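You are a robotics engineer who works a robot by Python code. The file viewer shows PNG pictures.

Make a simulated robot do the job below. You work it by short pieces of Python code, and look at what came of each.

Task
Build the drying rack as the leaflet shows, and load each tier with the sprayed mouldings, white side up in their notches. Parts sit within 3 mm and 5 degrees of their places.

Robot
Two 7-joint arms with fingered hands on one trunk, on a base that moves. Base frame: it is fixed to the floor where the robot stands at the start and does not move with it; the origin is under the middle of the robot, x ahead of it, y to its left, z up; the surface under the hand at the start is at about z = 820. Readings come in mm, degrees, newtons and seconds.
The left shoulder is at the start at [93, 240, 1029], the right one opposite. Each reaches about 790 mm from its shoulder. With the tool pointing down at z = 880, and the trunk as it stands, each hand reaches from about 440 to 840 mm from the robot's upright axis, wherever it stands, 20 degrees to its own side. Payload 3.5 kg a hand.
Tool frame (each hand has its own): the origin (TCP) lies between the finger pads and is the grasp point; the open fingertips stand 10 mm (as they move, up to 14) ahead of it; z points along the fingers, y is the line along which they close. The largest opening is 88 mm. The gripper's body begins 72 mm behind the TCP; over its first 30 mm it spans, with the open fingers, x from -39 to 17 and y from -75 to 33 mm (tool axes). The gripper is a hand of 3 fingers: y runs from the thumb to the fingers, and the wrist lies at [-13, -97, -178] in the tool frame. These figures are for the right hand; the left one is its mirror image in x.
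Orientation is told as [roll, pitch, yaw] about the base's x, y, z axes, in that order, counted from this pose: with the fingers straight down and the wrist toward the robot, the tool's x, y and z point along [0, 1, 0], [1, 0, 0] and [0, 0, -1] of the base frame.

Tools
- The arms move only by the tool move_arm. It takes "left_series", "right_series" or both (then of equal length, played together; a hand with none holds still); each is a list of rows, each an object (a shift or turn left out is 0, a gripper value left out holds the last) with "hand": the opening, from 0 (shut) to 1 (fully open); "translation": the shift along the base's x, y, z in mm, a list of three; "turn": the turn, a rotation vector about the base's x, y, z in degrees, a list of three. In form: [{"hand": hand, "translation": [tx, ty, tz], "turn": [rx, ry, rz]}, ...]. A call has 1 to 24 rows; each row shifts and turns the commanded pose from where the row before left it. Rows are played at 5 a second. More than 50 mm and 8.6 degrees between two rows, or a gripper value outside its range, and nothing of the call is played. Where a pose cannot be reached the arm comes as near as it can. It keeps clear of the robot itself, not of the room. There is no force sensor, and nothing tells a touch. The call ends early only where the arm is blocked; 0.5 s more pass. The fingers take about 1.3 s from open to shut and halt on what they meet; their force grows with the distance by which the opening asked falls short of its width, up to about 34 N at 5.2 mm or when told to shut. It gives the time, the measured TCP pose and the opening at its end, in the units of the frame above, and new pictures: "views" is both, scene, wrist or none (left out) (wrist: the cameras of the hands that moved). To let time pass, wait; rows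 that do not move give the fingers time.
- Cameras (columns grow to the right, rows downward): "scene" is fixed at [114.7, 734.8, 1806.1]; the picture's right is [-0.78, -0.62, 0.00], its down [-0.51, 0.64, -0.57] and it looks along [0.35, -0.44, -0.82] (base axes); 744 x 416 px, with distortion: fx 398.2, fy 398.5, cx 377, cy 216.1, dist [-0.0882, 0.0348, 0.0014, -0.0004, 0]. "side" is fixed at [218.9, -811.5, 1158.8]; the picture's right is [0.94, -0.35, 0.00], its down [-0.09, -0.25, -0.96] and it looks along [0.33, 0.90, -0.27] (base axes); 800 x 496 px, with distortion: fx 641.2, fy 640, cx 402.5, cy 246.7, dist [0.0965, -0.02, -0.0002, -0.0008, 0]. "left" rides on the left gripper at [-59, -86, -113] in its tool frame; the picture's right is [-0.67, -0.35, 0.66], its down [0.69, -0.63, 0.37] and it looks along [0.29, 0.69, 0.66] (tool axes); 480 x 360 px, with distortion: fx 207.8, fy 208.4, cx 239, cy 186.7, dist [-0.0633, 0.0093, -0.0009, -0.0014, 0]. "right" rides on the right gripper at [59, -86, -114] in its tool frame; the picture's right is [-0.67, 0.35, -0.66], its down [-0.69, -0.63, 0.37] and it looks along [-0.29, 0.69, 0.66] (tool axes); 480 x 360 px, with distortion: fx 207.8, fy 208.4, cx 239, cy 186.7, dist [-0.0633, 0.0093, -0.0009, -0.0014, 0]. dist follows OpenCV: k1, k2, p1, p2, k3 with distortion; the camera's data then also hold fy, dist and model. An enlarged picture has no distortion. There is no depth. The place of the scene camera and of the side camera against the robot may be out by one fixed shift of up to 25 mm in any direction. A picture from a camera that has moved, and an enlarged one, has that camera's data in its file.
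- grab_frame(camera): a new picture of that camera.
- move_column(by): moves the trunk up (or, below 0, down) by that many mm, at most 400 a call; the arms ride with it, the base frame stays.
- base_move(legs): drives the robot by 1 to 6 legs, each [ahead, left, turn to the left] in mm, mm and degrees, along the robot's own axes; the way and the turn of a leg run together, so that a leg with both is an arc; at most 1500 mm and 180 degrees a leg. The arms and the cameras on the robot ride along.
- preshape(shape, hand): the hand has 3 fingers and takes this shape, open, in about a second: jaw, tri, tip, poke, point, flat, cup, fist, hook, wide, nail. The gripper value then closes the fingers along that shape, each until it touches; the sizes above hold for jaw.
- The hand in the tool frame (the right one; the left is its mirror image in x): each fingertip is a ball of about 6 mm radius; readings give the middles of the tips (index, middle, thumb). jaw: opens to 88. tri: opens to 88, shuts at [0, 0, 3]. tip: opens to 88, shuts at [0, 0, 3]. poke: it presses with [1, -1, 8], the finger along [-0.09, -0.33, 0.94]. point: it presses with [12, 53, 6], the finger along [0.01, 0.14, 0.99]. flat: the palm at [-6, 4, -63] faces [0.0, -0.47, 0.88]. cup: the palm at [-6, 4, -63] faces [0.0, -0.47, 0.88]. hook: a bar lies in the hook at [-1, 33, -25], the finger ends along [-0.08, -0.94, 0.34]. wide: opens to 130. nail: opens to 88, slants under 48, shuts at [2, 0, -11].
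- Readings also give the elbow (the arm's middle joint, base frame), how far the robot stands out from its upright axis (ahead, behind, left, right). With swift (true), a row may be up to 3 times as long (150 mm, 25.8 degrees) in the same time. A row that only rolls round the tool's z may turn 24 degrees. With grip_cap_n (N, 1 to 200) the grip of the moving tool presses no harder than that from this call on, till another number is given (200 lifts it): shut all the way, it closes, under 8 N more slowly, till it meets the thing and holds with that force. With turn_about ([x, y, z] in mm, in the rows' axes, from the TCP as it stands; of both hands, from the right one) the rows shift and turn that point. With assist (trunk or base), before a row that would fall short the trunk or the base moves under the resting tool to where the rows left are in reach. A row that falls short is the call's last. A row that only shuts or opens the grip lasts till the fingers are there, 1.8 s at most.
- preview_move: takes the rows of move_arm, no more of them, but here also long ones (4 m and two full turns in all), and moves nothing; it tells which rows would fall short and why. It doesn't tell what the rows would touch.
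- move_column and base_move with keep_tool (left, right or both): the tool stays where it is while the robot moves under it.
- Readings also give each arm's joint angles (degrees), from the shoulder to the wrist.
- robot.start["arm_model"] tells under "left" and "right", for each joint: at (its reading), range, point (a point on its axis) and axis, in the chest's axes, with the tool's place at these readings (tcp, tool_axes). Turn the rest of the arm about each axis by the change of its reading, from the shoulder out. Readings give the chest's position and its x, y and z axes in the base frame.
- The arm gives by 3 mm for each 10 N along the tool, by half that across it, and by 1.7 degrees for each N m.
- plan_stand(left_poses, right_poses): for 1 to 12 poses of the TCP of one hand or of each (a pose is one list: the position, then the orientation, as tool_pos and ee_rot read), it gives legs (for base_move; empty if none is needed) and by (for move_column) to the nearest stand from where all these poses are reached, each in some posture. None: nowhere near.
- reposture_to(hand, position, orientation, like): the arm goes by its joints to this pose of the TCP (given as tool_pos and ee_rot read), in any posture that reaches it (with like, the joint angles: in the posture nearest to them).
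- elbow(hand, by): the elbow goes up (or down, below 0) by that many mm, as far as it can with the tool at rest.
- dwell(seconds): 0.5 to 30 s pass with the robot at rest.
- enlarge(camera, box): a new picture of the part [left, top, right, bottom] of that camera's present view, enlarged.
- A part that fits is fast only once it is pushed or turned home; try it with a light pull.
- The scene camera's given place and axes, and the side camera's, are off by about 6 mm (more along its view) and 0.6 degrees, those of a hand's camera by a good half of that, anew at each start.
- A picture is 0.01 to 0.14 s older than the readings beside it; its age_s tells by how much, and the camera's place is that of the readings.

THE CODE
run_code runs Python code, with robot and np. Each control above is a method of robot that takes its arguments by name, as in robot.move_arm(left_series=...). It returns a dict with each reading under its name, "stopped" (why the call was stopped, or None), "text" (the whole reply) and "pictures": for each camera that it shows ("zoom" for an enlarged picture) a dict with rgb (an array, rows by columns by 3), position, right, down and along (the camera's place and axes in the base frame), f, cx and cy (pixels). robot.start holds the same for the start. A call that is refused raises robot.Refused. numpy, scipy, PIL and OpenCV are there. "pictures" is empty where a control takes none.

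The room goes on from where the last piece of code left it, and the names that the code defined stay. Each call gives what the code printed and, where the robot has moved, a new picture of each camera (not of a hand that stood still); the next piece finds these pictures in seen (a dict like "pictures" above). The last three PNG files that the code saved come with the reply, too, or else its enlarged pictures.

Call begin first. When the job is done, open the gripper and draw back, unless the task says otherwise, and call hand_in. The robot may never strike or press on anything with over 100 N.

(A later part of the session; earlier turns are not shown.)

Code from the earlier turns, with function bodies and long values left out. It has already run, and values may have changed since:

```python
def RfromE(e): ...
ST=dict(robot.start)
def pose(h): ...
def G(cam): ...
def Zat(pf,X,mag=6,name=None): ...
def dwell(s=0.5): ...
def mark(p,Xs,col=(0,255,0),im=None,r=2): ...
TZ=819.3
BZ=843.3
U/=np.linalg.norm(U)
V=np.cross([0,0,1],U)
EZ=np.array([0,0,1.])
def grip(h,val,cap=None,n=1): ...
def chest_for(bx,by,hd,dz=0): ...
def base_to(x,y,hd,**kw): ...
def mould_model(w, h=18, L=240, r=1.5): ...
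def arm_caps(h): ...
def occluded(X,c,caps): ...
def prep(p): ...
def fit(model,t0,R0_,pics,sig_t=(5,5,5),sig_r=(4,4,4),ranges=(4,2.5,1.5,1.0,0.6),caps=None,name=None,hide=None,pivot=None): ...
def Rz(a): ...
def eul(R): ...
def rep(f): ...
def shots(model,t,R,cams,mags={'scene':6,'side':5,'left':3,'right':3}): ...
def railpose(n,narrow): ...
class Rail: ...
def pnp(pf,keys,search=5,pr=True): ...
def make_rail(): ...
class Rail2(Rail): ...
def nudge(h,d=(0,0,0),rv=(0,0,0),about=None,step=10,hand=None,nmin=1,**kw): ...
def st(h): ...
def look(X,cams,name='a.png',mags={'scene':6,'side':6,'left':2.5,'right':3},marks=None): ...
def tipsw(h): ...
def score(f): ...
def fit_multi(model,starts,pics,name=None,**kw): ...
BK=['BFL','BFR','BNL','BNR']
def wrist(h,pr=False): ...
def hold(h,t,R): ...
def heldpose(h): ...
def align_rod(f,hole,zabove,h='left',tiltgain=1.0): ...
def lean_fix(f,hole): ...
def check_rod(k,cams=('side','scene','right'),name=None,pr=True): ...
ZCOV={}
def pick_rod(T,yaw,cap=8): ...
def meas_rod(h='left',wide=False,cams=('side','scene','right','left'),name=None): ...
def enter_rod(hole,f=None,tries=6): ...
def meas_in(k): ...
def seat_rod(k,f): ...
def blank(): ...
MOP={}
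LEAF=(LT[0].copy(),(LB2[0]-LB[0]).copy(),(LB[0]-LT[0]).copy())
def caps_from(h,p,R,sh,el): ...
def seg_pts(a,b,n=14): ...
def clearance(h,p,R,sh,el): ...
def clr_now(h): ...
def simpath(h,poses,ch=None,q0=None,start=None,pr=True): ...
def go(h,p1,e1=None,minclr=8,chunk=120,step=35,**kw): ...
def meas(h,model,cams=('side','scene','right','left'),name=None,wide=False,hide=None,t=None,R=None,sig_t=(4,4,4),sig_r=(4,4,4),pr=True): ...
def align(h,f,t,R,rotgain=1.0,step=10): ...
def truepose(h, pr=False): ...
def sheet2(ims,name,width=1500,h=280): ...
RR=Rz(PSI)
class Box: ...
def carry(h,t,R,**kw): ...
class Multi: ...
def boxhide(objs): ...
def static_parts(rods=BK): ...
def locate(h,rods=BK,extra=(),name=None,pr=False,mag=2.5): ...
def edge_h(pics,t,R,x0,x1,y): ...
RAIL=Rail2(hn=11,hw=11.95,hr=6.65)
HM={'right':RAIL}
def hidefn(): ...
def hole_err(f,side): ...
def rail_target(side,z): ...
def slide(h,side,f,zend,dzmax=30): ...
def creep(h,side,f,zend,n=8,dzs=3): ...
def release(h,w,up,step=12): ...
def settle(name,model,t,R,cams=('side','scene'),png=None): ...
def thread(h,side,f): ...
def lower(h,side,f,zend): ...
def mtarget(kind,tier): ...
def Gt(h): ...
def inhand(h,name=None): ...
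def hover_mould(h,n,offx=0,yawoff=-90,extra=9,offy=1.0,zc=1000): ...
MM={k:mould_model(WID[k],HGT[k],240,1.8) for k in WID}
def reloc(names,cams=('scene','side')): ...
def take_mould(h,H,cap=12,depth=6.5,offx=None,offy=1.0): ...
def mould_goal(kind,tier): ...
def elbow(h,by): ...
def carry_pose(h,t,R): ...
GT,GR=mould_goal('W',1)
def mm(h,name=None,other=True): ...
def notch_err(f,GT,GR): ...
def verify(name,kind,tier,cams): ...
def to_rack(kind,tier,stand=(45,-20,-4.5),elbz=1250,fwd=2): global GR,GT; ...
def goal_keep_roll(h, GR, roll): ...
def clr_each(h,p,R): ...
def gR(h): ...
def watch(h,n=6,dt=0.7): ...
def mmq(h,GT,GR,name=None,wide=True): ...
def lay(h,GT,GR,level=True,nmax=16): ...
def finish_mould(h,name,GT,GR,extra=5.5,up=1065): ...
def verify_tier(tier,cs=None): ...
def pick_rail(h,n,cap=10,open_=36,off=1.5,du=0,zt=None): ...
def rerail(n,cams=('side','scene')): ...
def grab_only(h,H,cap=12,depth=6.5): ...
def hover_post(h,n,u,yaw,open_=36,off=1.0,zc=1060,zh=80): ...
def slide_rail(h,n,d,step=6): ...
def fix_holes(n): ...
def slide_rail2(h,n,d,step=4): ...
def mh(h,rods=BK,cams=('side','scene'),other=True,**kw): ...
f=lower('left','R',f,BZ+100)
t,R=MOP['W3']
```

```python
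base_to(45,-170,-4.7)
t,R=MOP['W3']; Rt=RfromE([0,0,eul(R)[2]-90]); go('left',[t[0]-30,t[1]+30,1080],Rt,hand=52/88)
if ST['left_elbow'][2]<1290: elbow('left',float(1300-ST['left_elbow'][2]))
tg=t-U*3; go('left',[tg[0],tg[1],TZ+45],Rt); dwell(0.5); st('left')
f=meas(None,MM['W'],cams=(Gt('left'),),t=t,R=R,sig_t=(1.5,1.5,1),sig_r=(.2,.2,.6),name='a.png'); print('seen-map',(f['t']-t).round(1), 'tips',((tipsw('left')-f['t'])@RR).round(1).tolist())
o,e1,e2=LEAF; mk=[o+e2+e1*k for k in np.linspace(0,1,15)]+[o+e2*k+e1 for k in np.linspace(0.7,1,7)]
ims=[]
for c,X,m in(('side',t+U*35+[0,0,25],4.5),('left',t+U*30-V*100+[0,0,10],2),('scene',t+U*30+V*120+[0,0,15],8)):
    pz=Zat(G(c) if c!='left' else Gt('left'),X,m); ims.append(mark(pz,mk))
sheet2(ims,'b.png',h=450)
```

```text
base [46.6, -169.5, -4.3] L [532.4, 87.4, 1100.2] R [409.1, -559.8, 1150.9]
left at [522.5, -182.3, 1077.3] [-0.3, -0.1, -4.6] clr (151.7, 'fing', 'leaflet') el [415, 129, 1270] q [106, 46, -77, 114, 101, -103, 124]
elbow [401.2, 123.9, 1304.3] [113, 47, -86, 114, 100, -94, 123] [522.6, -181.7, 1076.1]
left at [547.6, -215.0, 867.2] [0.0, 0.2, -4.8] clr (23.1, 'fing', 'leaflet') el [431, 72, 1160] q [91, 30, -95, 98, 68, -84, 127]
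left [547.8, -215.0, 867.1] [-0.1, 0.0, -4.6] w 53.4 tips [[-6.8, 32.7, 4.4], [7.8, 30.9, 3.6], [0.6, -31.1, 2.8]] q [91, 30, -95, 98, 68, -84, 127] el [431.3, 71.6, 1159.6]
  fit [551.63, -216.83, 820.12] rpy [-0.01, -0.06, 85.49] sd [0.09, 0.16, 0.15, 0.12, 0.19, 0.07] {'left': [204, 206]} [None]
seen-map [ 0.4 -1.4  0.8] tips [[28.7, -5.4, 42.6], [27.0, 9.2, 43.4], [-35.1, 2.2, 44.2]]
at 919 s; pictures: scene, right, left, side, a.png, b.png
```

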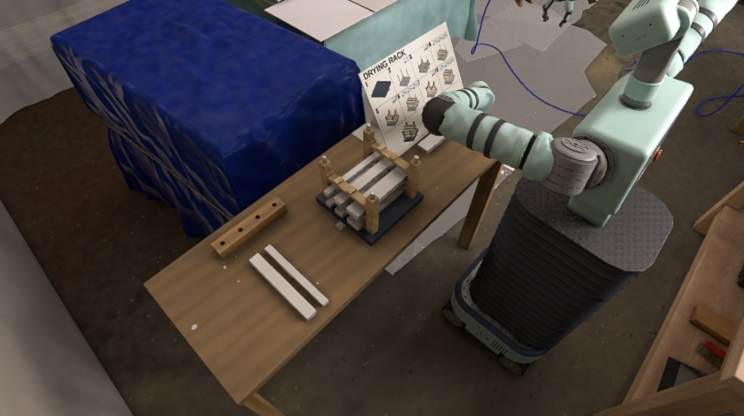

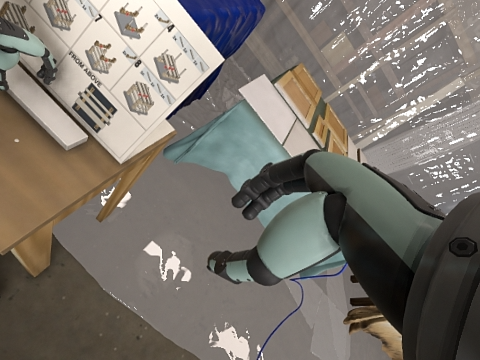

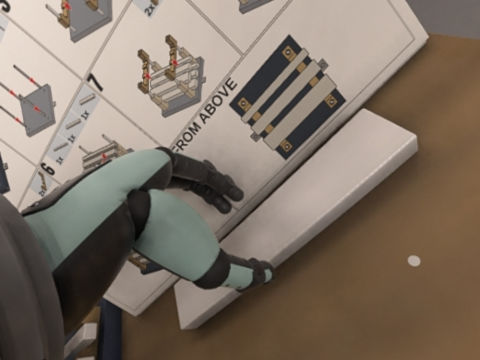

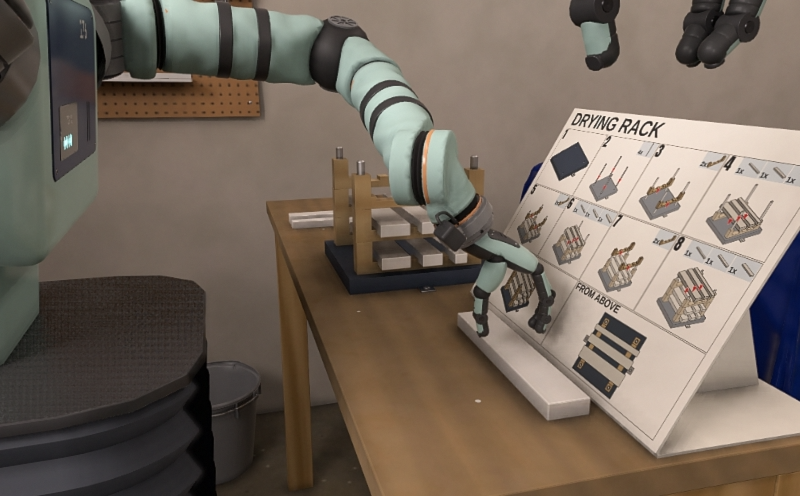

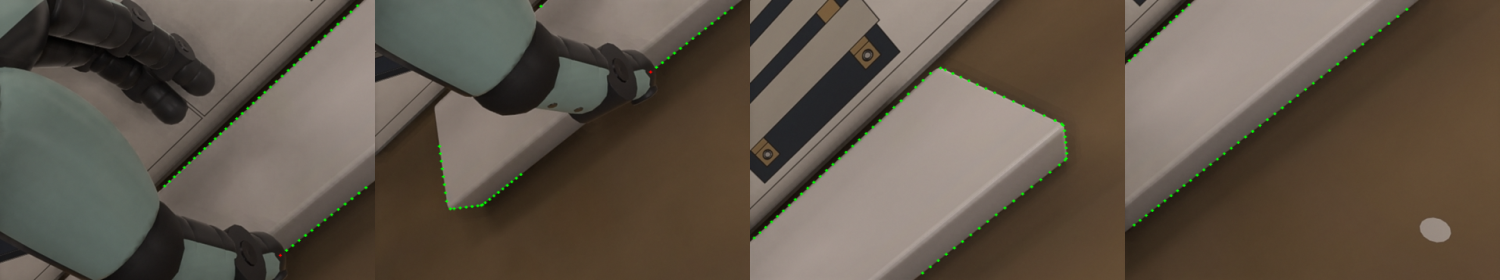

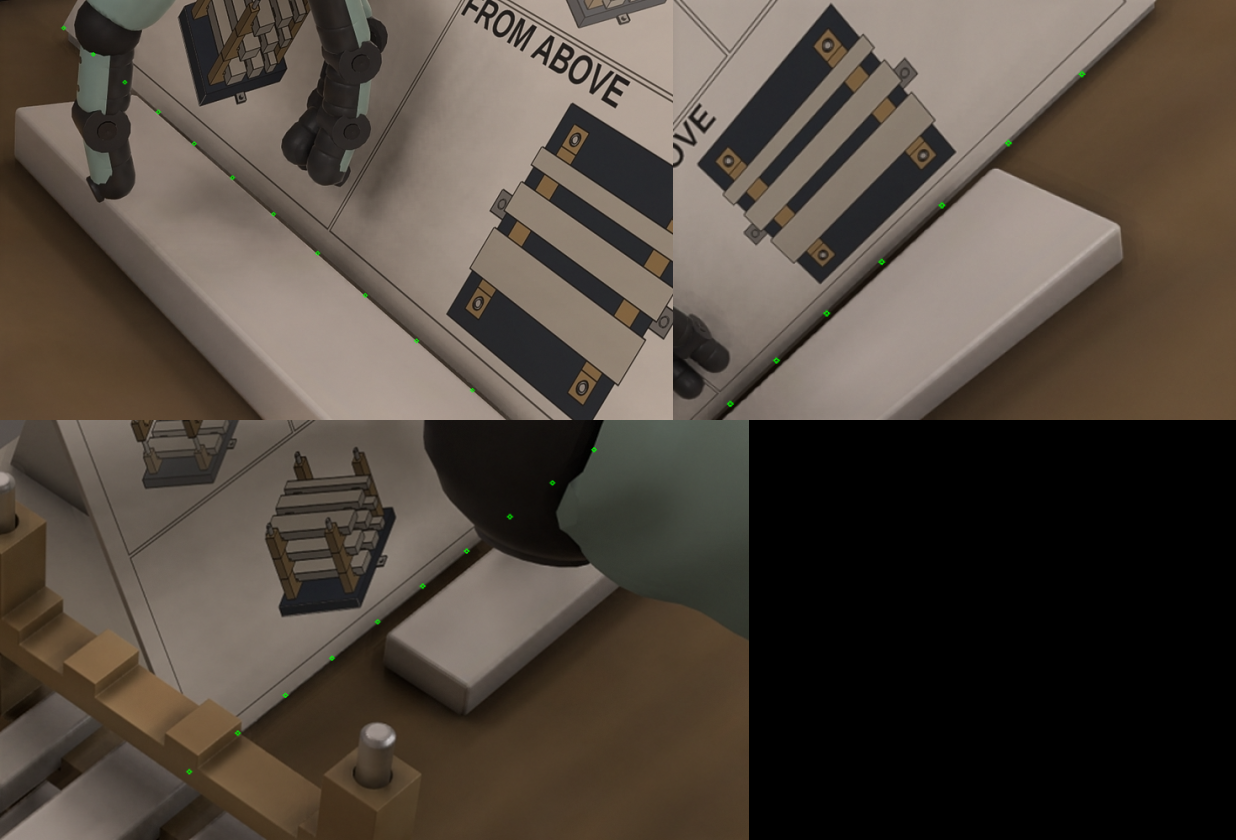

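```python
nudge('left',U*2.8-V*1.5-EZ*14,step=5); p,_=pose('left')
f=meas(None,MM['W'],cams=(Gt('left'),),t=f['t'],R=f['R'],sig_t=(1.5,1.5,1),sig_r=(.2,.2,.6)); tp=(tipsw('left')-f['t'])@RR; print(tp.round(1).tolist())
du=float(np.clip(29.8-tp[:2,0].min(),-1.5,1.5)); nudge('left',U*du+EZ*(14.5-tp[:2,2].mean()),step=3)
f=meas(None,MM['W'],cams=(Gt('left'),),t=f['t'],R=f['R'],sig_t=(1.5,1.5,1),sig_r=(.2,.2,.6)); tp=(tipsw('left')-f['t'])@RR; print(tp.round(1).tolist()); st('left')
look(t+U*35+[0,0,25],['side','left','right'],'b.png',mags={'side':6,'left':3,'right':4})
```

```text
fit [551.7, -215.93, 818.69] rpy [-0.02, -0.06, 85.54] sd [0.09, 0.17, 0.14, 0.11, 0.19, 0.07] {'left': [190, 190]} [None]
[[31.8, -7.7, 28.7], [30.1, 6.9, 29.5], [-31.9, -0.2, 30.3]]
  fit [550.25, -216.65, 820.4] rpy [0.0, -0.2, 85.61] sd [0.1, 0.19, 0.13, 0.11, 0.19, 0.08] {'left': [176, 178]} [None]
[[30.4, -7.8, 13.7], [28.6, 6.8, 14.5], [-33.4, -0.3, 15.3]]
left [547.9, -217.4, 838.5] [-0.1, 0.0, -4.6] w 53.4 tips [[-6.8, 32.7, 4.4], [7.8, 30.9, 3.6], [0.6, -31.1, 2.8]] q [88, 27, -97, 95, 65, -81, 127] el [432.7, 62.1, 1140.2]
at 921 s; pictures: scene, left, side, b.png
```

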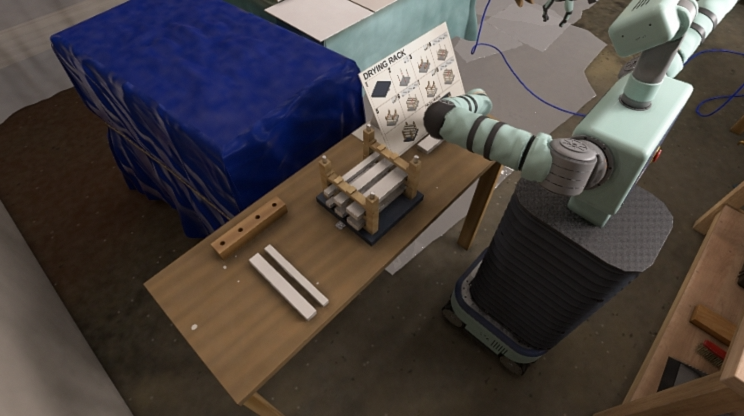

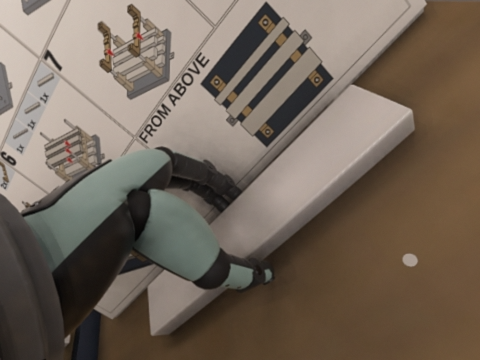

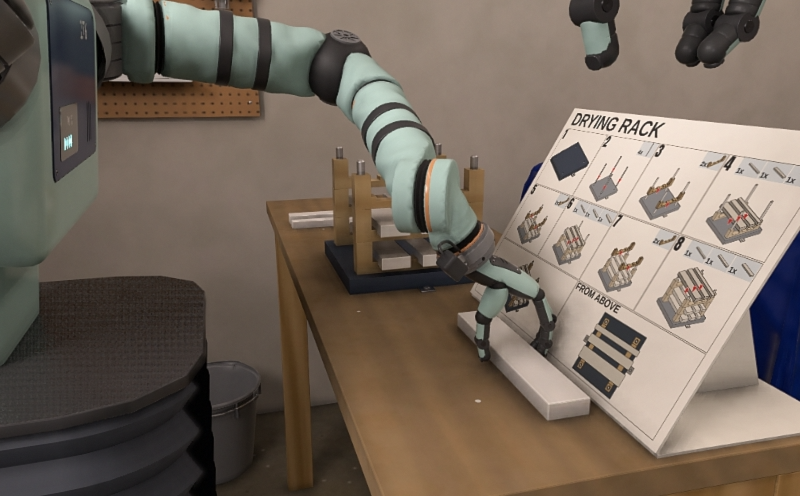

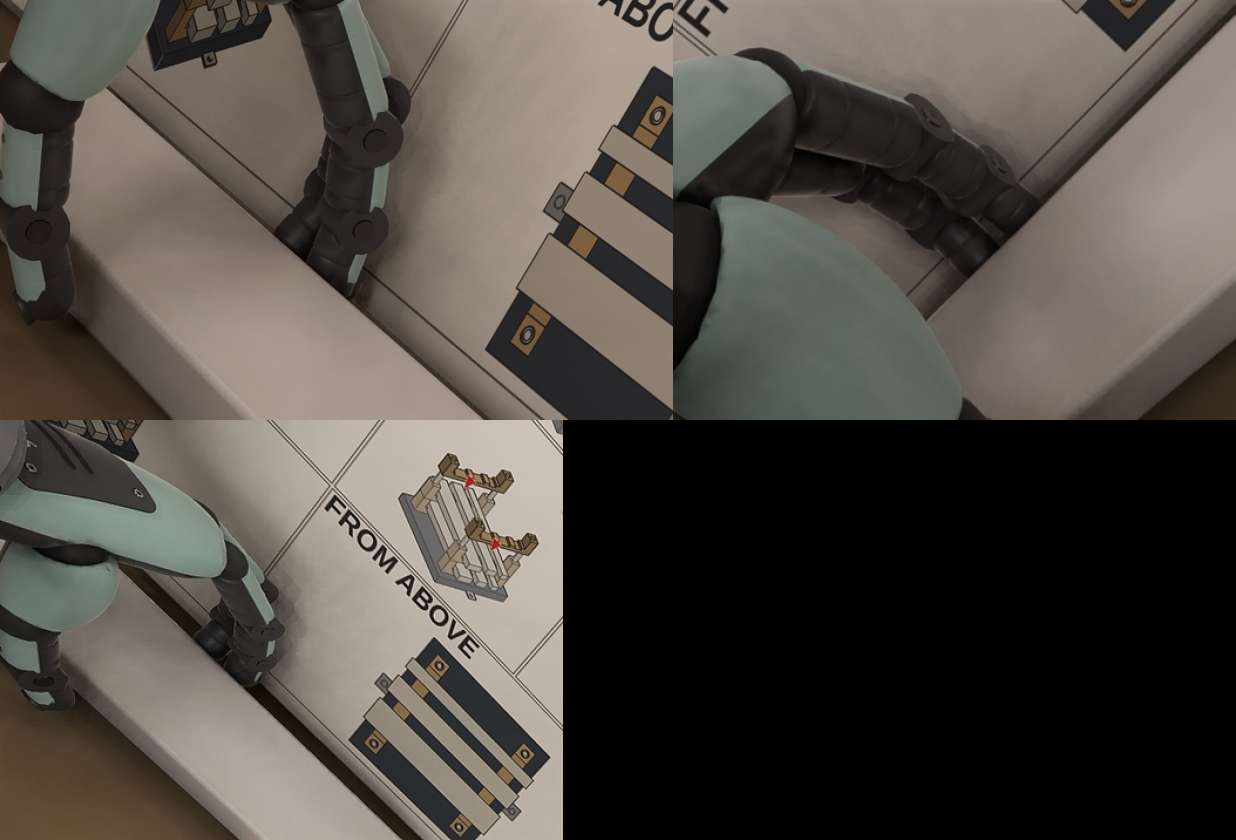

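```python
grip('left',0,cap=8); dwell(0.5); st('left'); nudge('left',-U*35,step=5)
grip('left',54/88); nudge('left',[0,0,26],step=6)
t,R=MOP['W3']; MOP['W3']=(t-U*39,R); reloc(['W3']); reloc(['W3'])
H=hover_mould('left','W3',zc=865)
f=take_mould('left',H,cap=12,depth=6.5)
```

```text
left [547.8, -217.5, 838.3] [-0.1, 0.0, -4.6] w 40.5 tips [[-6.9, 26.3, 2.8], [7.5, 27.1, 3.0], [0.4, -26.4, 3.1]] q [88, 27, -97, 95, 65, -81, 127] el [432.7, 62.1, 1140.2]
W3 [ 1.6  0.2 -0. ] 85.5 {'scene': [57, 75], 'side': [169, 250]}
W3 [ 0.  0. -0.] 85.52 {'scene': [56, 75], 'side': [169, 251]}
left at [515.4, -211.1, 865.4] [0.0, 0.1, -4.7] clr (50.4, 'fing', 'leaflet') el [432, 73, 1161] q [91, 30, -96, 105, 69, -89, 134]
left at [513.8, -210.7, 861.8] [-0.1, 0.1, -4.2] clr (50.0, 'fing', 'leaflet') el [431, 71, 1160] q [90, 30, -96, 105, 69, -89, 135]
  fit [514.42, -212.87, 819.01] rpy [0.03, -0.13, 85.73] sd [0.09, 0.16, 0.14, 0.12, 0.19, 0.07] {'left': [189, 189]} [None]
  seen minus map [ 0.5 -0.7 -0.3] pnp minus reading [0. 0. 0.]
  fit [514.42, -212.87, 819.01] rpy [0.03, -0.14, 85.73] sd [0.09, 0.16, 0.14, 0.12, 0.19, 0.07] {'left': [205, 205]} [None]
  seen minus map [ 0.5 -0.7 -0.3]
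left [515.0, -212.5, 835.0] [-0.1, 0.2, -4.1] w 54.0 tips [[-6.8, 32.7, 2.4], [6.3, 32.7, 3.4], [0.0, -34.7, 2.9]] q [88, 28, -98, 102, 65, -87, 135] el [432.1, 66.7, 1143.5]
left [514.8, -212.0, 835.2] [-0.1, 0.1, -4.1] w 39.0 tips [[-7.3, 26.1, 3.3], [7.2, 26.6, 2.8], [0.2, -26.9, 3.0]] q [88, 28, -98, 102, 65, -87, 135] el [432.8, 68.0, 1140.2]
  fit [513.72, -212.75, 868.29] rpy [-0.17, -1.81, 86.05] sd [0.16, 0.29, 0.17, 0.15, 0.52, 0.09] {'left': [220, 239]} [None]
  in hand [-1.2 -0.9 16. ] tips in part frame [[-5.8, -27.0, 12.8], [8.7, -27.6, 12.9], [1.8, 26.0, 13.0]]
at 935 s; pictures: scene, left, side, b.png, a.png
```

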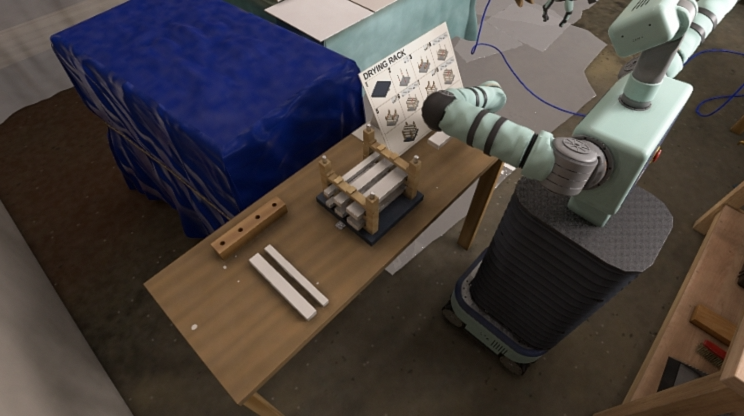

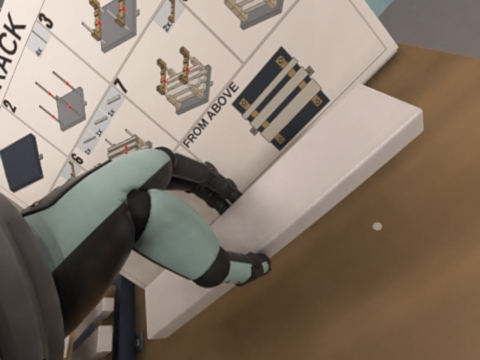

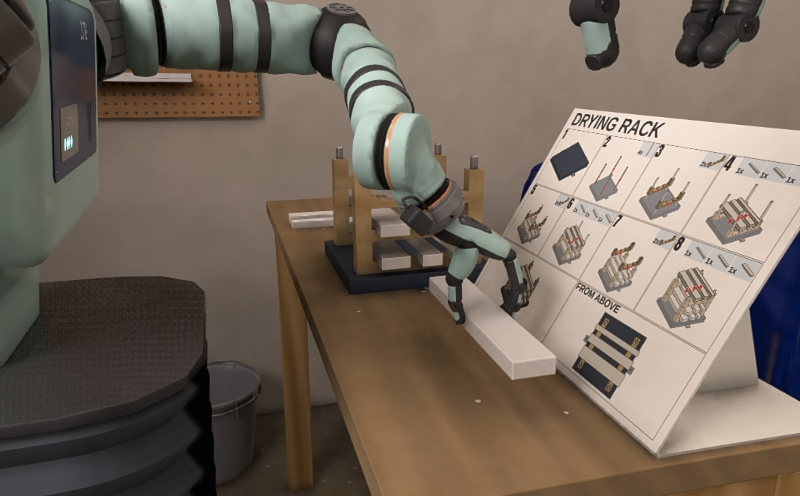

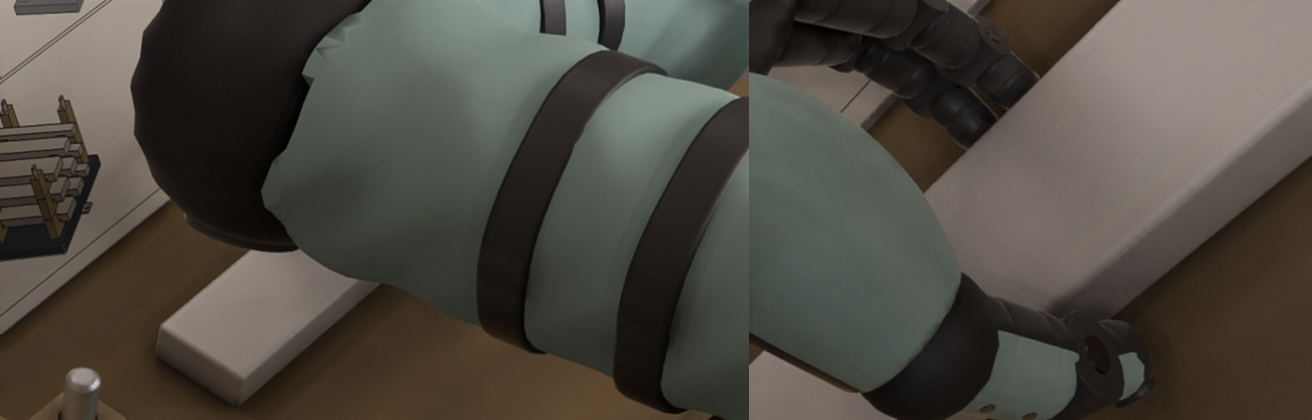

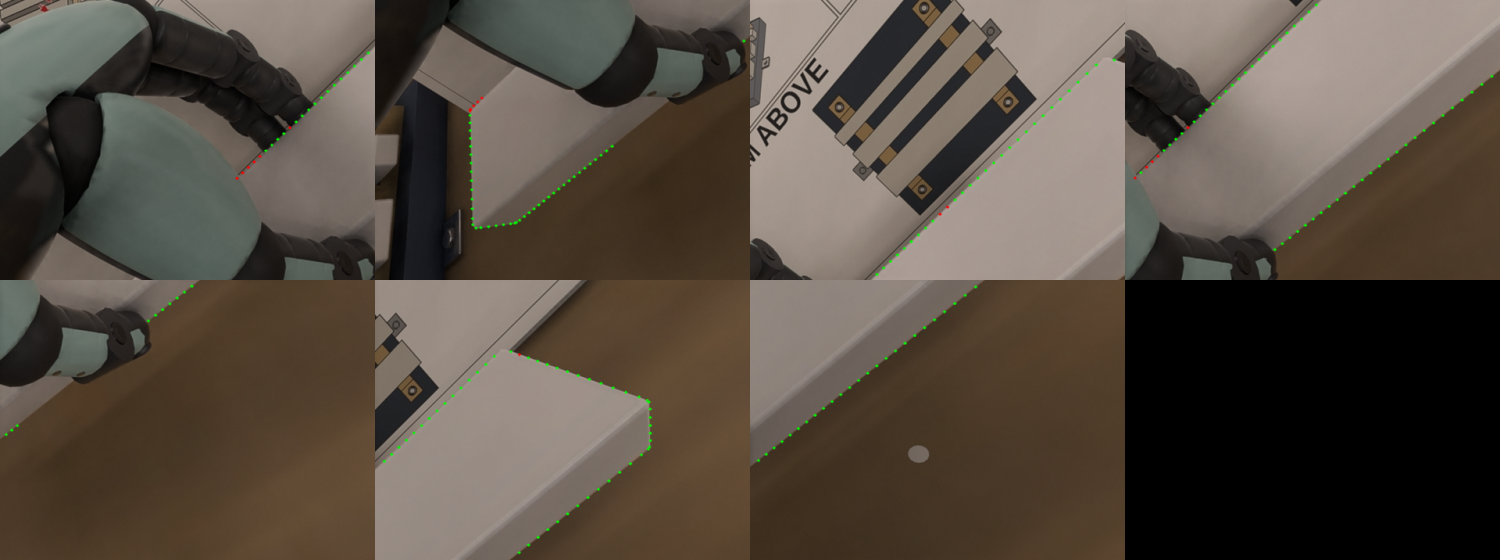

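```python
to_rack('W',3,stand=(42,-20,-4.7),elbz=1250)
go('right',[460,-280,1150],[0,0,15]); go('right',[470,-170,1150],[0,0,27])
f,e=mmq('left',GT,GR)
carry('left',GT+EZ*65+U*5,GR,step=15); f,e=mmq('left',GT,GR)
carry('left',GT+EZ*28+U*1.5,GR,step=12); f,e=mmq('left',GT,GR); st('left')
look(GT-V*85,['side','right'],mags={'side':6,'right':4})
```

```text
left at [514.0, -210.3, 1066.0] [0.2, -0.1, -4.2] clr (151.5, 'fing', 'leaflet') el [410, 95, 1294] q [114, 41, -85, 111, 100, -97, 127]
left at [546.1, 60.2, 1064.5] [-0.1, 0.0, -7.7] clr (85.8, 'fing', 'BFR') el [276, 311, 1263] q [94, 91, -78, 124, 94, -74, 80]
base [39.9, -23.3, -4.6] L [542.5, 209.3, 1062.5] R [405.1, -405.7, 1152.1]
left at [519.8, 177.8, 1063.7] [-1.6, 0.2, -4.8] clr (106.2, 'thumb', 'BNR') el [283, 454, 1265] q [96, 88, -78, 130, 94, -79, 93]
  fit [518.12, 176.47, 1047.7] rpy [0.59, 2.57, 85.46] sd [0.16, 0.28, 0.17, 0.15, 0.48, 0.12] {'left': [227, 239]} [None]
  in hand [-1.  -1.5 16. ] tips in part frame [[-5.6, -27.1, 13.0], [8.4, -27.2, 12.3], [0.9, 25.5, 13.2]]
   [520, 178, 970] -4 err 0 marg 13 clr 62 thumb BNR [85, 82, -83, 130, 73, -75, 101] el [305, 445, 1225]
right at [460.6, -282.3, 1149.8] [-0.1, -0.2, 14.9] clr (235.7, 'fing', 'leaflet') el [217, -532, 1209] q [69, 81, -26, 125, 118, -104, 74]
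right at [471.0, -168.7, 1151.4] [-0.1, 0.2, 26.9] clr (237.6, 'fing', 'leaflet') el [308, -472, 1202] q [82, 62, -37, 122, 116, -109, 81]
   ends [[-1.1, 0.8, 91.0], [-2.0, 0.9, 96.4]] roll 1.4 {'side': 181, 'scene': 108, 'left': 157, 'right': 70} (105.6, 'thumb', 'BNL') 39.1
left at [525.9, 175.4, 1035.4] [0.4, -1.2, -4.3] clr (84.0, 'thumb', 'BNR') el [293, 448, 1256] q [92, 85, -79, 131, 86, -80, 98]
   ends [[4.4, -0.8, 65.1], [5.0, -0.8, 65.3]] roll 0.3 {'side': 180, 'scene': 54, 'left': 156, 'right': 70} (84.0, 'thumb', 'BNR') 39.1
left at [524.0, 176.8, 997.4] [0.4, -1.2, -4.4] clr (66.3, 'thumb', 'BNR') el [300, 448, 1236] q [86, 84, -80, 132, 77, -78, 101]
   ends [[-0.2, -0.1, 27.8], [3.6, -0.0, 26.8]] roll -1.1 {'side': 126, 'scene': 37, 'left': 145, 'right': 111} (66.3, 'thumb', 'BNR') 39.2
left [524.0, 176.8, 997.4] [0.4, -1.2, -4.4] w 39.2 tips [[-6.3, 25.7, 3.1], [6.8, 24.1, 3.0], [-1.0, -26.9, 3.2]] q [86, 84, -80, 132, 77, -78, 101] el [299.9, 448.2, 1235.9]
at 953 s; pictures: scene, right, left, side, a.png
```

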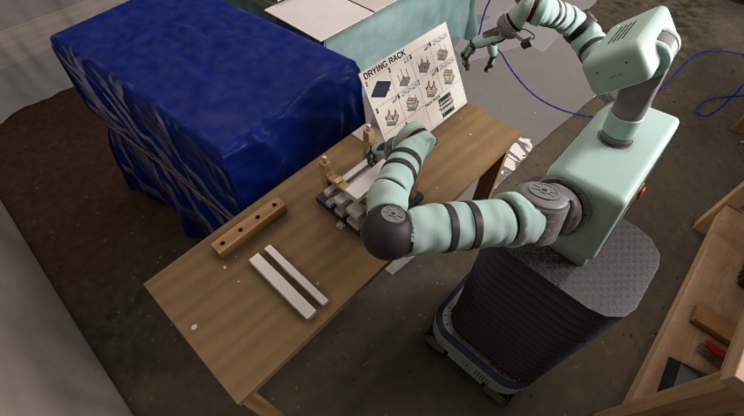

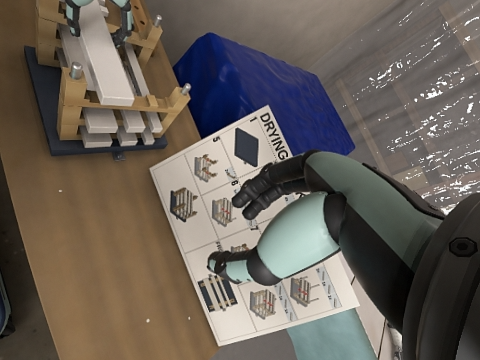

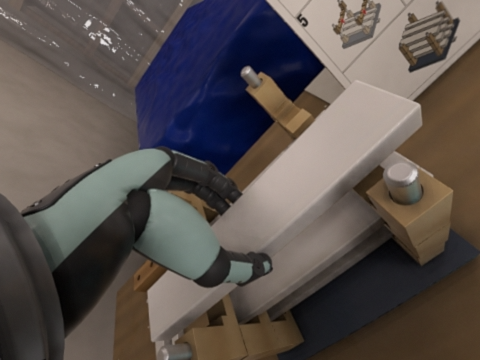

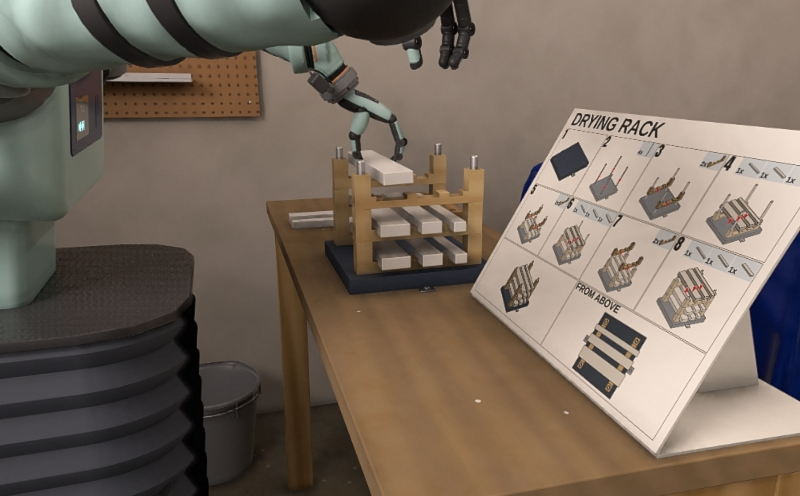

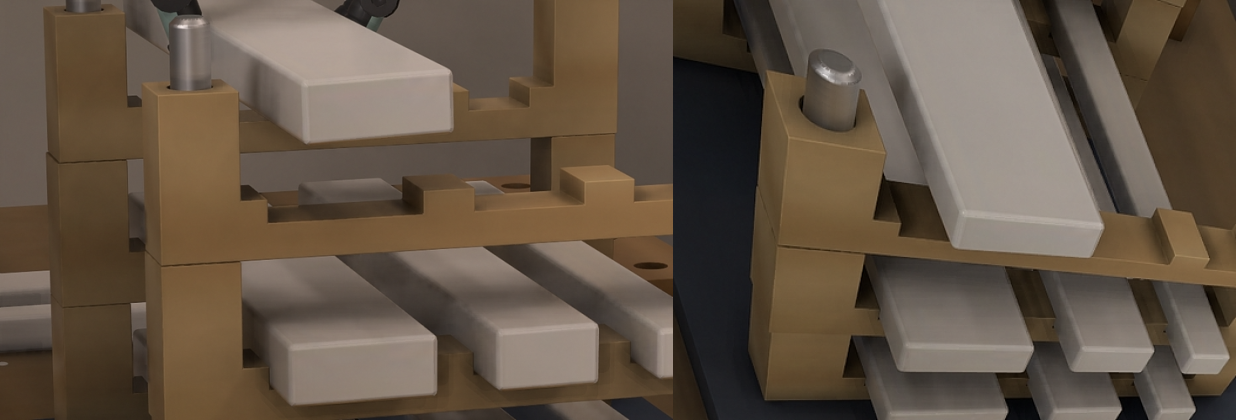

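```python
f,e=lay('left',GT,GR); look(GT-V*85,['side','right'],mags={'side':8,'right':5})
```

```text
ends [[-0.3, -0.1, 27.8], [3.6, -0.0, 26.8]] roll -1.1 {'side': 126, 'scene': 26, 'left': 149, 'right': 114} (66.3, 'thumb', 'BNR') 39.2
   ends [[0.6, 0.0, 10.6], [0.4, 0.0, 10.7]] roll -0.5 {'side': 119, 'scene': 62, 'left': 170, 'right': 133} (63.6, 'thumb', 'BNR') 39.2
   ends [[1.1, 0.2, 5.0], [-0.5, 0.3, 5.5]] roll -0.1 {'side': 96, 'scene': 38, 'left': 180, 'right': 124} (63.9, 'thumb', 'BNR') 39.2
   ends [[-0.6, -0.3, 1.1], [-0.7, -0.3, 0.7]] roll -0.0 {'side': 102, 'scene': 73, 'left': 163, 'right': 106} (63.0, 'thumb', 'BNR') 39.2
   ends [[-0.4, -0.6, 0.8], [-0.8, -0.6, 0.5]] roll 0.7 {'side': 89, 'scene': 63, 'left': 168, 'right': 108} (62.7, 'thumb', 'BNR') 39.2
at 956 s; pictures: scene, left, side, a.png
```

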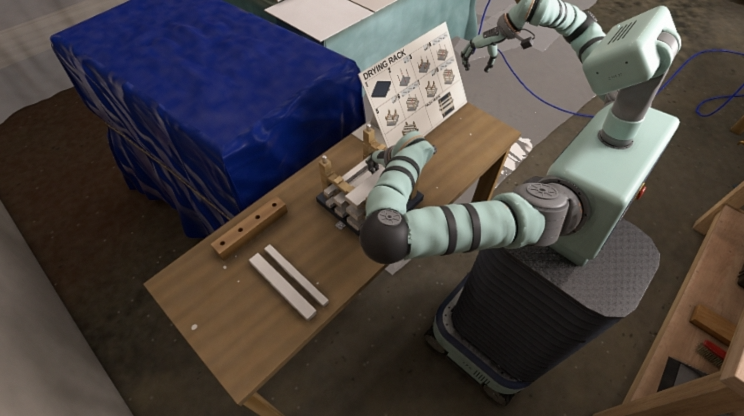

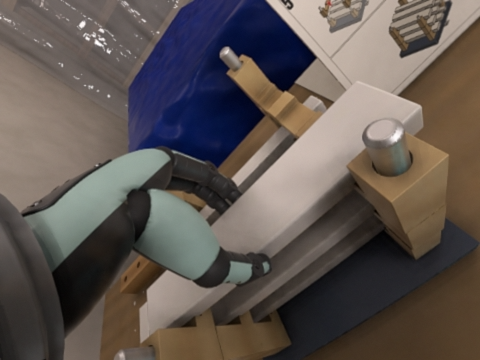

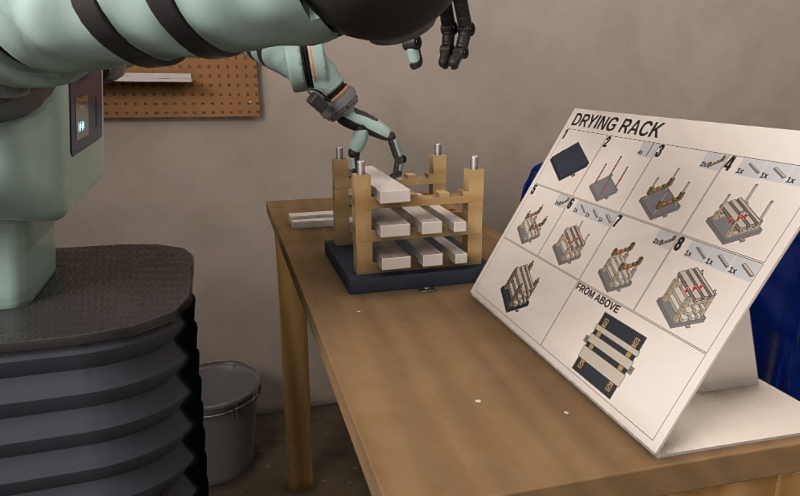

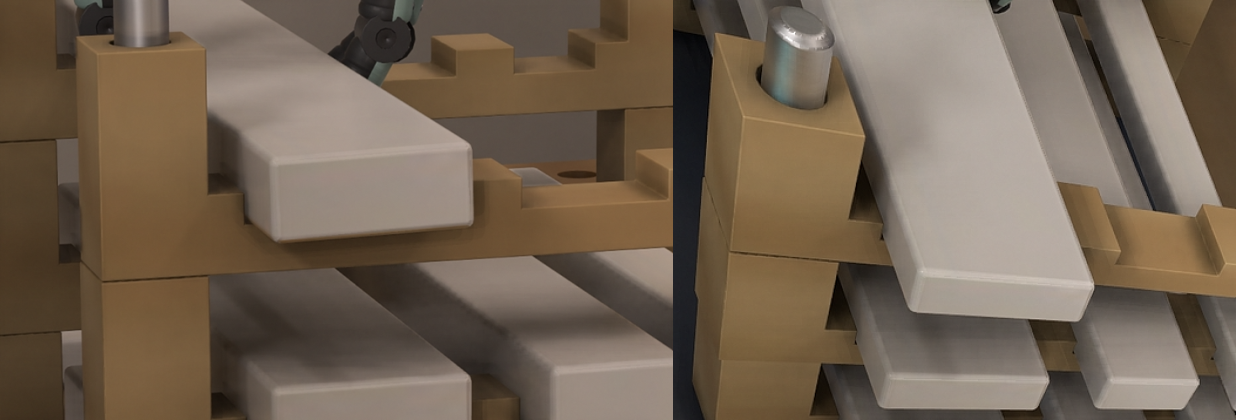

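```python
finish_mould('left','W@3',GT,GR)
go('left',[540,208,1110],[0,0,-8])
cs=[c for c in(G('side'),G('scene'),locate('right'),locate('left')) if c.get('n',1)>0]; verify('W@3','W',3,cs)
reloc(['N2','M2'])
go('right',[470,-200,1170],[0,0,25])
base_to(85,250,-4.7)
H=hover_mould('left','N2',extra=8)
```

```text
open 49.4 [[-7.3, 30.0, 3.4], [7.9, 31.7, 3.5], [-1.0, -31.6, 1.9]] -3.0
left at [521.3, 176.6, 1064.9] [0.0, -1.1, -5.1] clr (105.2, 'thumb', 'BNR') el [287, 452, 1270] q [94, 87, -77, 130, 91, -81, 95]
left at [540.7, 209.6, 1111.0] [0.1, 0.0, -7.9] clr (132.7, 'thumb', 'BNL') el [264, 458, 1278] q [96, 91, -74, 122, 102, -80, 78]
  fit [518.84, 176.19, 954.14] rpy [0.65, 0.03, 85.33] sd [0.06, 0.11, 0.09, 0.06, 0.32, 0.03] {'side': [106, 128], 'scene': [37, 118], 'right': [118, 256], 'left': [209, 314]} [None, None, 1326, 1283]
W@3 error (fwd,left,up) [-0.45, -0.8, -0.18] deg [0.02, 0.65, -0.21]
N2 [-0.1  0.   0. ] -4.44 {'scene': [254, 274], 'side': [43, 74]}
M2 [0. 0. 0.] -4.53 {'scene': [253, 273], 'side': [49, 54]}
right at [469.1, -198.8, 1170.2] [0.5, 0.0, 25.0] clr (246.0, 'fing', 'leaflet') el [287, -489, 1214] q [81, 67, -34, 121, 120, -109, 78]
base [85.6, 254.3, -4.0] L [583.2, 484.6, 1110.1] R [512.5, 76.6, 1171.3]
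left at [560.0, 493.8, 1080.4] [0.1, -0.4, -94.4] clr (208.2, 'fing', 'BNL') el [329, 738, 1239] q [78, 85, -62, 98, 158, -88, -36]
left at [558.8, 496.9, 860.2] [-0.3, 0.3, -94.4] clr (129.6, 'fore', 'table') el [344, 728, 1133] q [56, 74, -65, 94, 138, -66, -57]
  fit [561.09, 497.28, 819.83] rpy [-0.0, -0.09, -4.47] sd [0.21, 0.11, 0.21, 0.2, 0.15, 0.09] {'left': [235, 246]} [None]
  seen minus map [2.  1.8 0.5] pnp minus reading [0. 0. 0.]
at 973 s; pictures: scene, right, left, side, a.png
```

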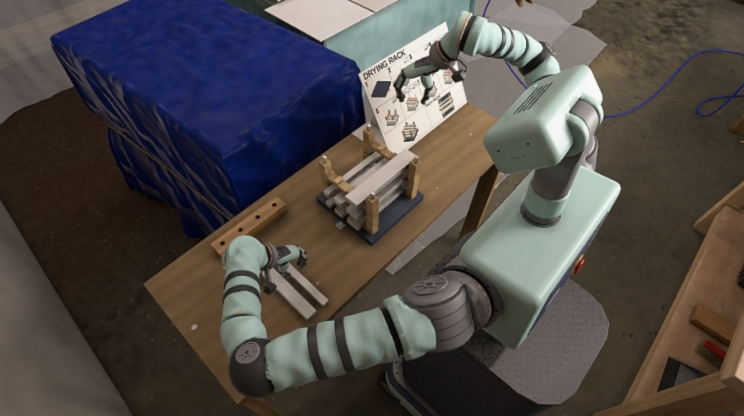

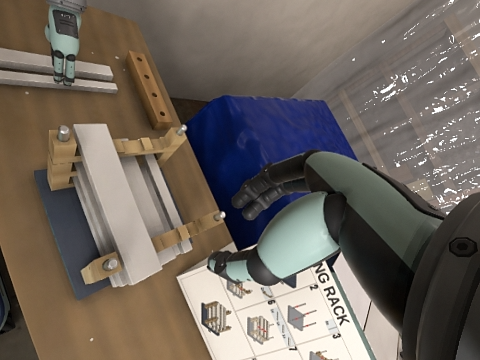

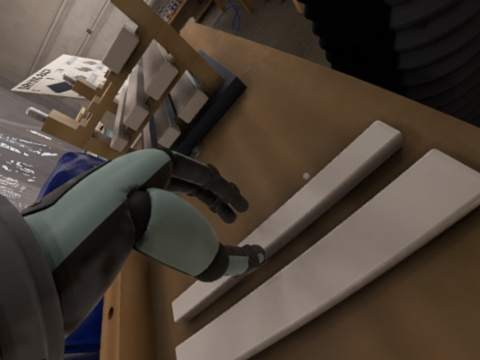

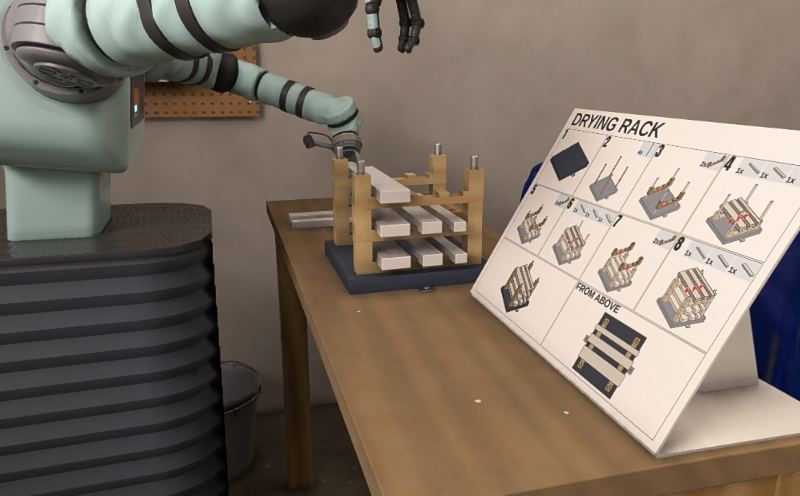

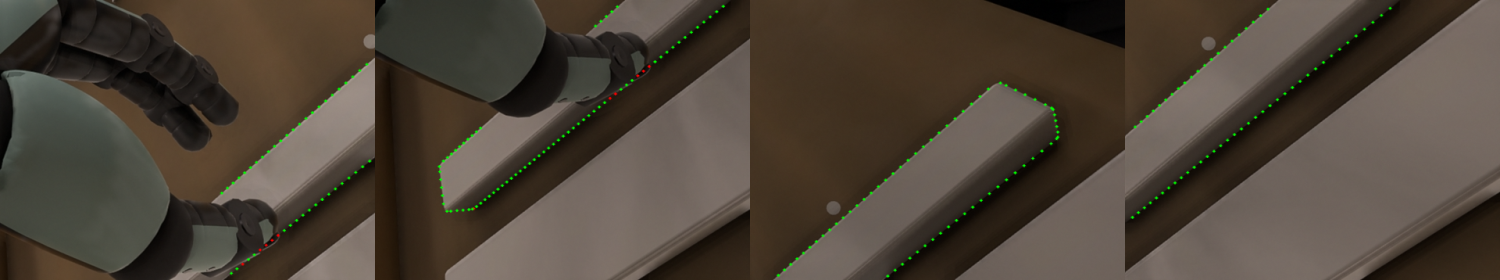

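```python
grab_only('left',H,cap=8,depth=5.3); nudge('left',-V*30,step=5); grip('left',28/88); nudge('left',[0,0,30],step=6)
t,R=MOP['N2']; MOP['N2']=(t-V*29,R); reloc(['N2','M2'])
H=hover_mould('left','M2',zc=865); reloc(['N2'])
```

```text
left [560.9, 495.2, 834.5] [0.1, -0.1, -94.4] w 27.6 tips [[-7.0, 19.9, 2.8], [6.9, 19.4, 2.5], [-0.7, -20.3, 2.9]] q [54, 71, -65, 91, 137, -65, -60] el [345.4, 720.4, 1115.6]
left [561.1, 494.8, 834.1] [0.1, -0.1, -94.4] w 16.2 tips [[-7.6, 14.7, 4.2], [7.8, 15.1, 2.6], [-0.2, -14.1, 2.3]] q [54, 71, -65, 91, 137, -65, -60] el [342.2, 722.8, 1118.0]
N2 [-1.  -2.2  0. ] -5.16 {'scene': [173, 184], 'side': [41, 72]}
M2 [0. 0. 0.] -4.53 {'scene': [122, 124], 'side': [42, 55]}
left at [562.1, 540.3, 864.8] [0.0, -0.3, -94.9] clr (133.3, 'fore', 'table') el [332, 740, 1140] q [53, 77, -63, 88, 145, -72, -63]
left at [564.0, 541.4, 862.1] [-0.1, 0.3, -94.4] clr (131.6, 'fore', 'table') el [329, 737, 1138] q [53, 76, -63, 88, 144, -71, -63]
  fit [564.72, 543.95, 820.63] rpy [-0.02, -0.13, -4.61] sd [0.18, 0.09, 0.16, 0.2, 0.13, 0.07] {'left': [223, 224]} [None]
  seen minus map [1.9 2.5 1.3] pnp minus reading [0. 0. 0.]
N2 [-0.1 -0.1  0. ] -5.22 {'scene': [257, 275], 'side': [45, 72]}
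at 982 s; pictures: scene, left, side, a.png
```

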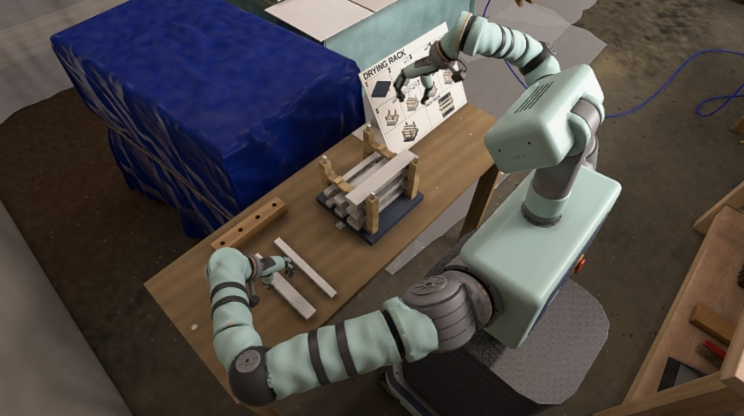

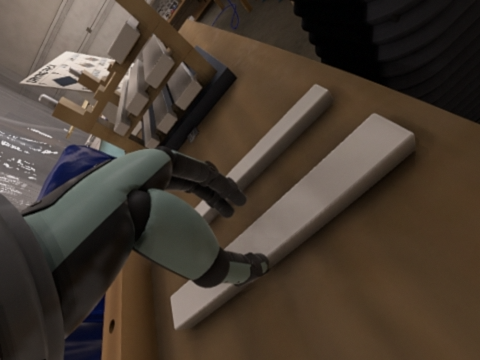

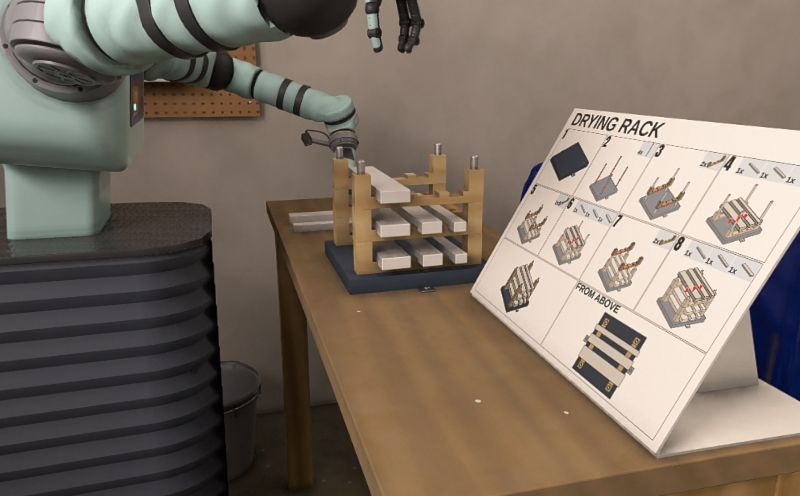

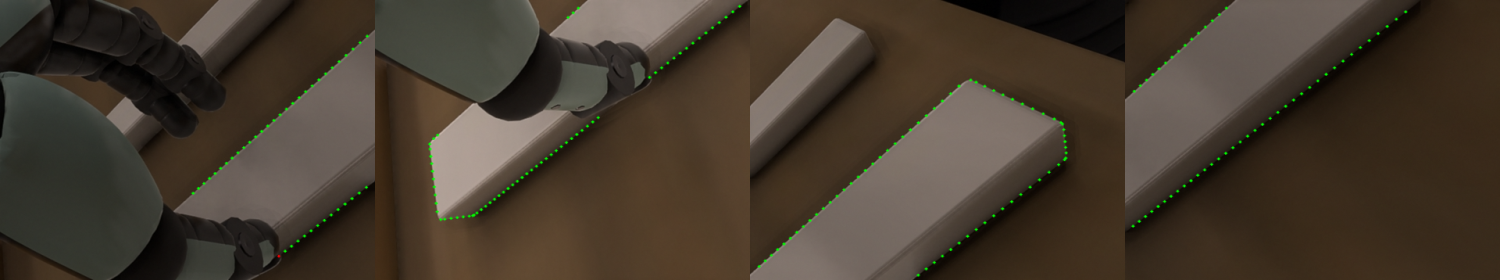

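```python
f=take_mould('left',H,cap=12,depth=6.5)
to_rack('M',3,stand=(48,-30,-4.7),elbz=1250)
go('right',[470,-170,1150],[0,0,27])
f,e=mmq('left',GT,GR)
carry('left',GT+EZ*65,GR,step=15); f,e=mmq('left',GT,GR)
carry('left',GT+EZ*28,GR,step=12); f,e=mmq('left',GT,GR); st('left')
look(GT-V*85,['side','right'],mags={'side':6,'right':4})
```

```text
fit [564.72, 543.94, 820.62] rpy [-0.02, -0.13, -4.61] sd [0.18, 0.09, 0.16, 0.2, 0.13, 0.07] {'left': [223, 224]} [None]
  seen minus map [1.9 2.5 1.3]
left [564.0, 541.9, 834.6] [-0.1, 0.4, -94.3] w 39.3 tips [[-8.3, 25.8, 4.2], [7.5, 26.9, 2.8], [1.4, -27.1, 3.7]] q [51, 74, -63, 86, 142, -70, -65] el [332.0, 734.5, 1121.0]
left [563.8, 542.0, 834.7] [0.0, 0.5, -94.2] w 24.9 tips [[-9.1, 19.3, 3.8], [7.1, 18.8, 2.0], [0.1, -20.9, 2.7]] q [51, 74, -63, 86, 142, -70, -65] el [332.0, 734.5, 1121.0]
  fit [564.19, 543.0, 869.69] rpy [0.36, 0.36, -4.98] sd [0.27, 0.19, 0.19, 0.81, 0.15, 0.11] {'left': [194, 195]} [None]
  in hand [ 0.6 -1.5 15.2] tips in part frame [[-9.4, -20.9, 11.5], [6.8, -20.2, 13.3], [-0.9, 18.1, 12.4]]
left at [562.9, 542.0, 1065.1] [-0.5, 0.1, -94.2] clr (245.0, 'fing', 'BNL') el [318, 747, 1228] q [77, 89, -62, 94, 163, -94, -41]
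left at [586.8, 482.5, 1065.9] [0.3, 0.2, -8.3] clr (222.5, 'cam', 'BNL') el [316, 736, 1255] q [90, 90, -72, 124, 96, -77, 80]
base [47.1, -31.2, -4.3] L [547.2, 197.9, 1064.4] R [474.2, -210.7, 1171.4]
left at [576.5, 172.8, 1063.5] [-0.1, 0.0, -3.9] clr (101.1, 'fing', 'BFL') el [314, 428, 1251] q [90, 81, -72, 118, 92, -81, 88]
  fit [573.84, 175.36, 1049.16] rpy [-0.45, 1.04, 84.87] sd [0.2, 0.29, 0.21, 0.17, 0.92, 0.13] {'left': [173, 191]} [None]
  in hand [ 2.4 -2.8 14.3] tips in part frame [[-10.1, -22.1, 10.1], [5.0, -21.6, 12.3], [-2.7, 18.5, 11.1]]
   [578, 170, 969] -3 err 0 marg 26 clr 59 cam BNR [79, 75, -77, 117, 75, -75, 93] el [333, 423, 1206]
right at [470.2, -169.9, 1149.4] [-0.1, 0.0, 26.9] clr (237.3, 'fing', 'leaflet') el [316, -474, 1212] q [83, 61, -39, 124, 115, -108, 82]
   ends [[-1.3, 1.3, 91.9], [-1.0, 1.3, 91.8]] roll 1.9 {'side': 162, 'scene': 118, 'left': 160, 'right': 60} (101.2, 'fing', 'BFL') 24.3
left at [577.9, 172.4, 1035.8] [-0.3, -2.1, -3.9] clr (85.0, 'fing', 'BFL') el [315, 431, 1235] q [86, 80, -73, 120, 84, -78, 90]
   ends [[-0.1, 0.5, 64.6], [0.2, 0.5, 64.7]] roll 0.1 {'side': 161, 'scene': 121, 'left': 106, 'right': 193} (85.0, 'fing', 'BFL') 24.2
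left at [578.2, 171.2, 998.9] [-0.3, -2.1, -3.9] clr (71.3, 'fing', 'BFL') el [322, 431, 1219] q [81, 78, -74, 120, 77, -75, 92]
   ends [[0.5, -0.4, 27.6], [0.4, -0.4, 27.8]] roll 0.3 {'side': 155, 'scene': 100, 'left': 14, 'right': 243} (71.3, 'fing', 'BFL') 24.2
left [578.2, 171.2, 998.9] [-0.3, -2.1, -3.9] w 24.2 tips [[-8.0, 19.0, 3.9], [7.1, 18.8, 2.0], [0.3, -21.5, 3.3]] q [81, 78, -74, 120, 77, -75, 92] el [322.5, 431.4, 1218.6]
at 1002 s; pictures: scene, right, left, side, b.png, a.png
```

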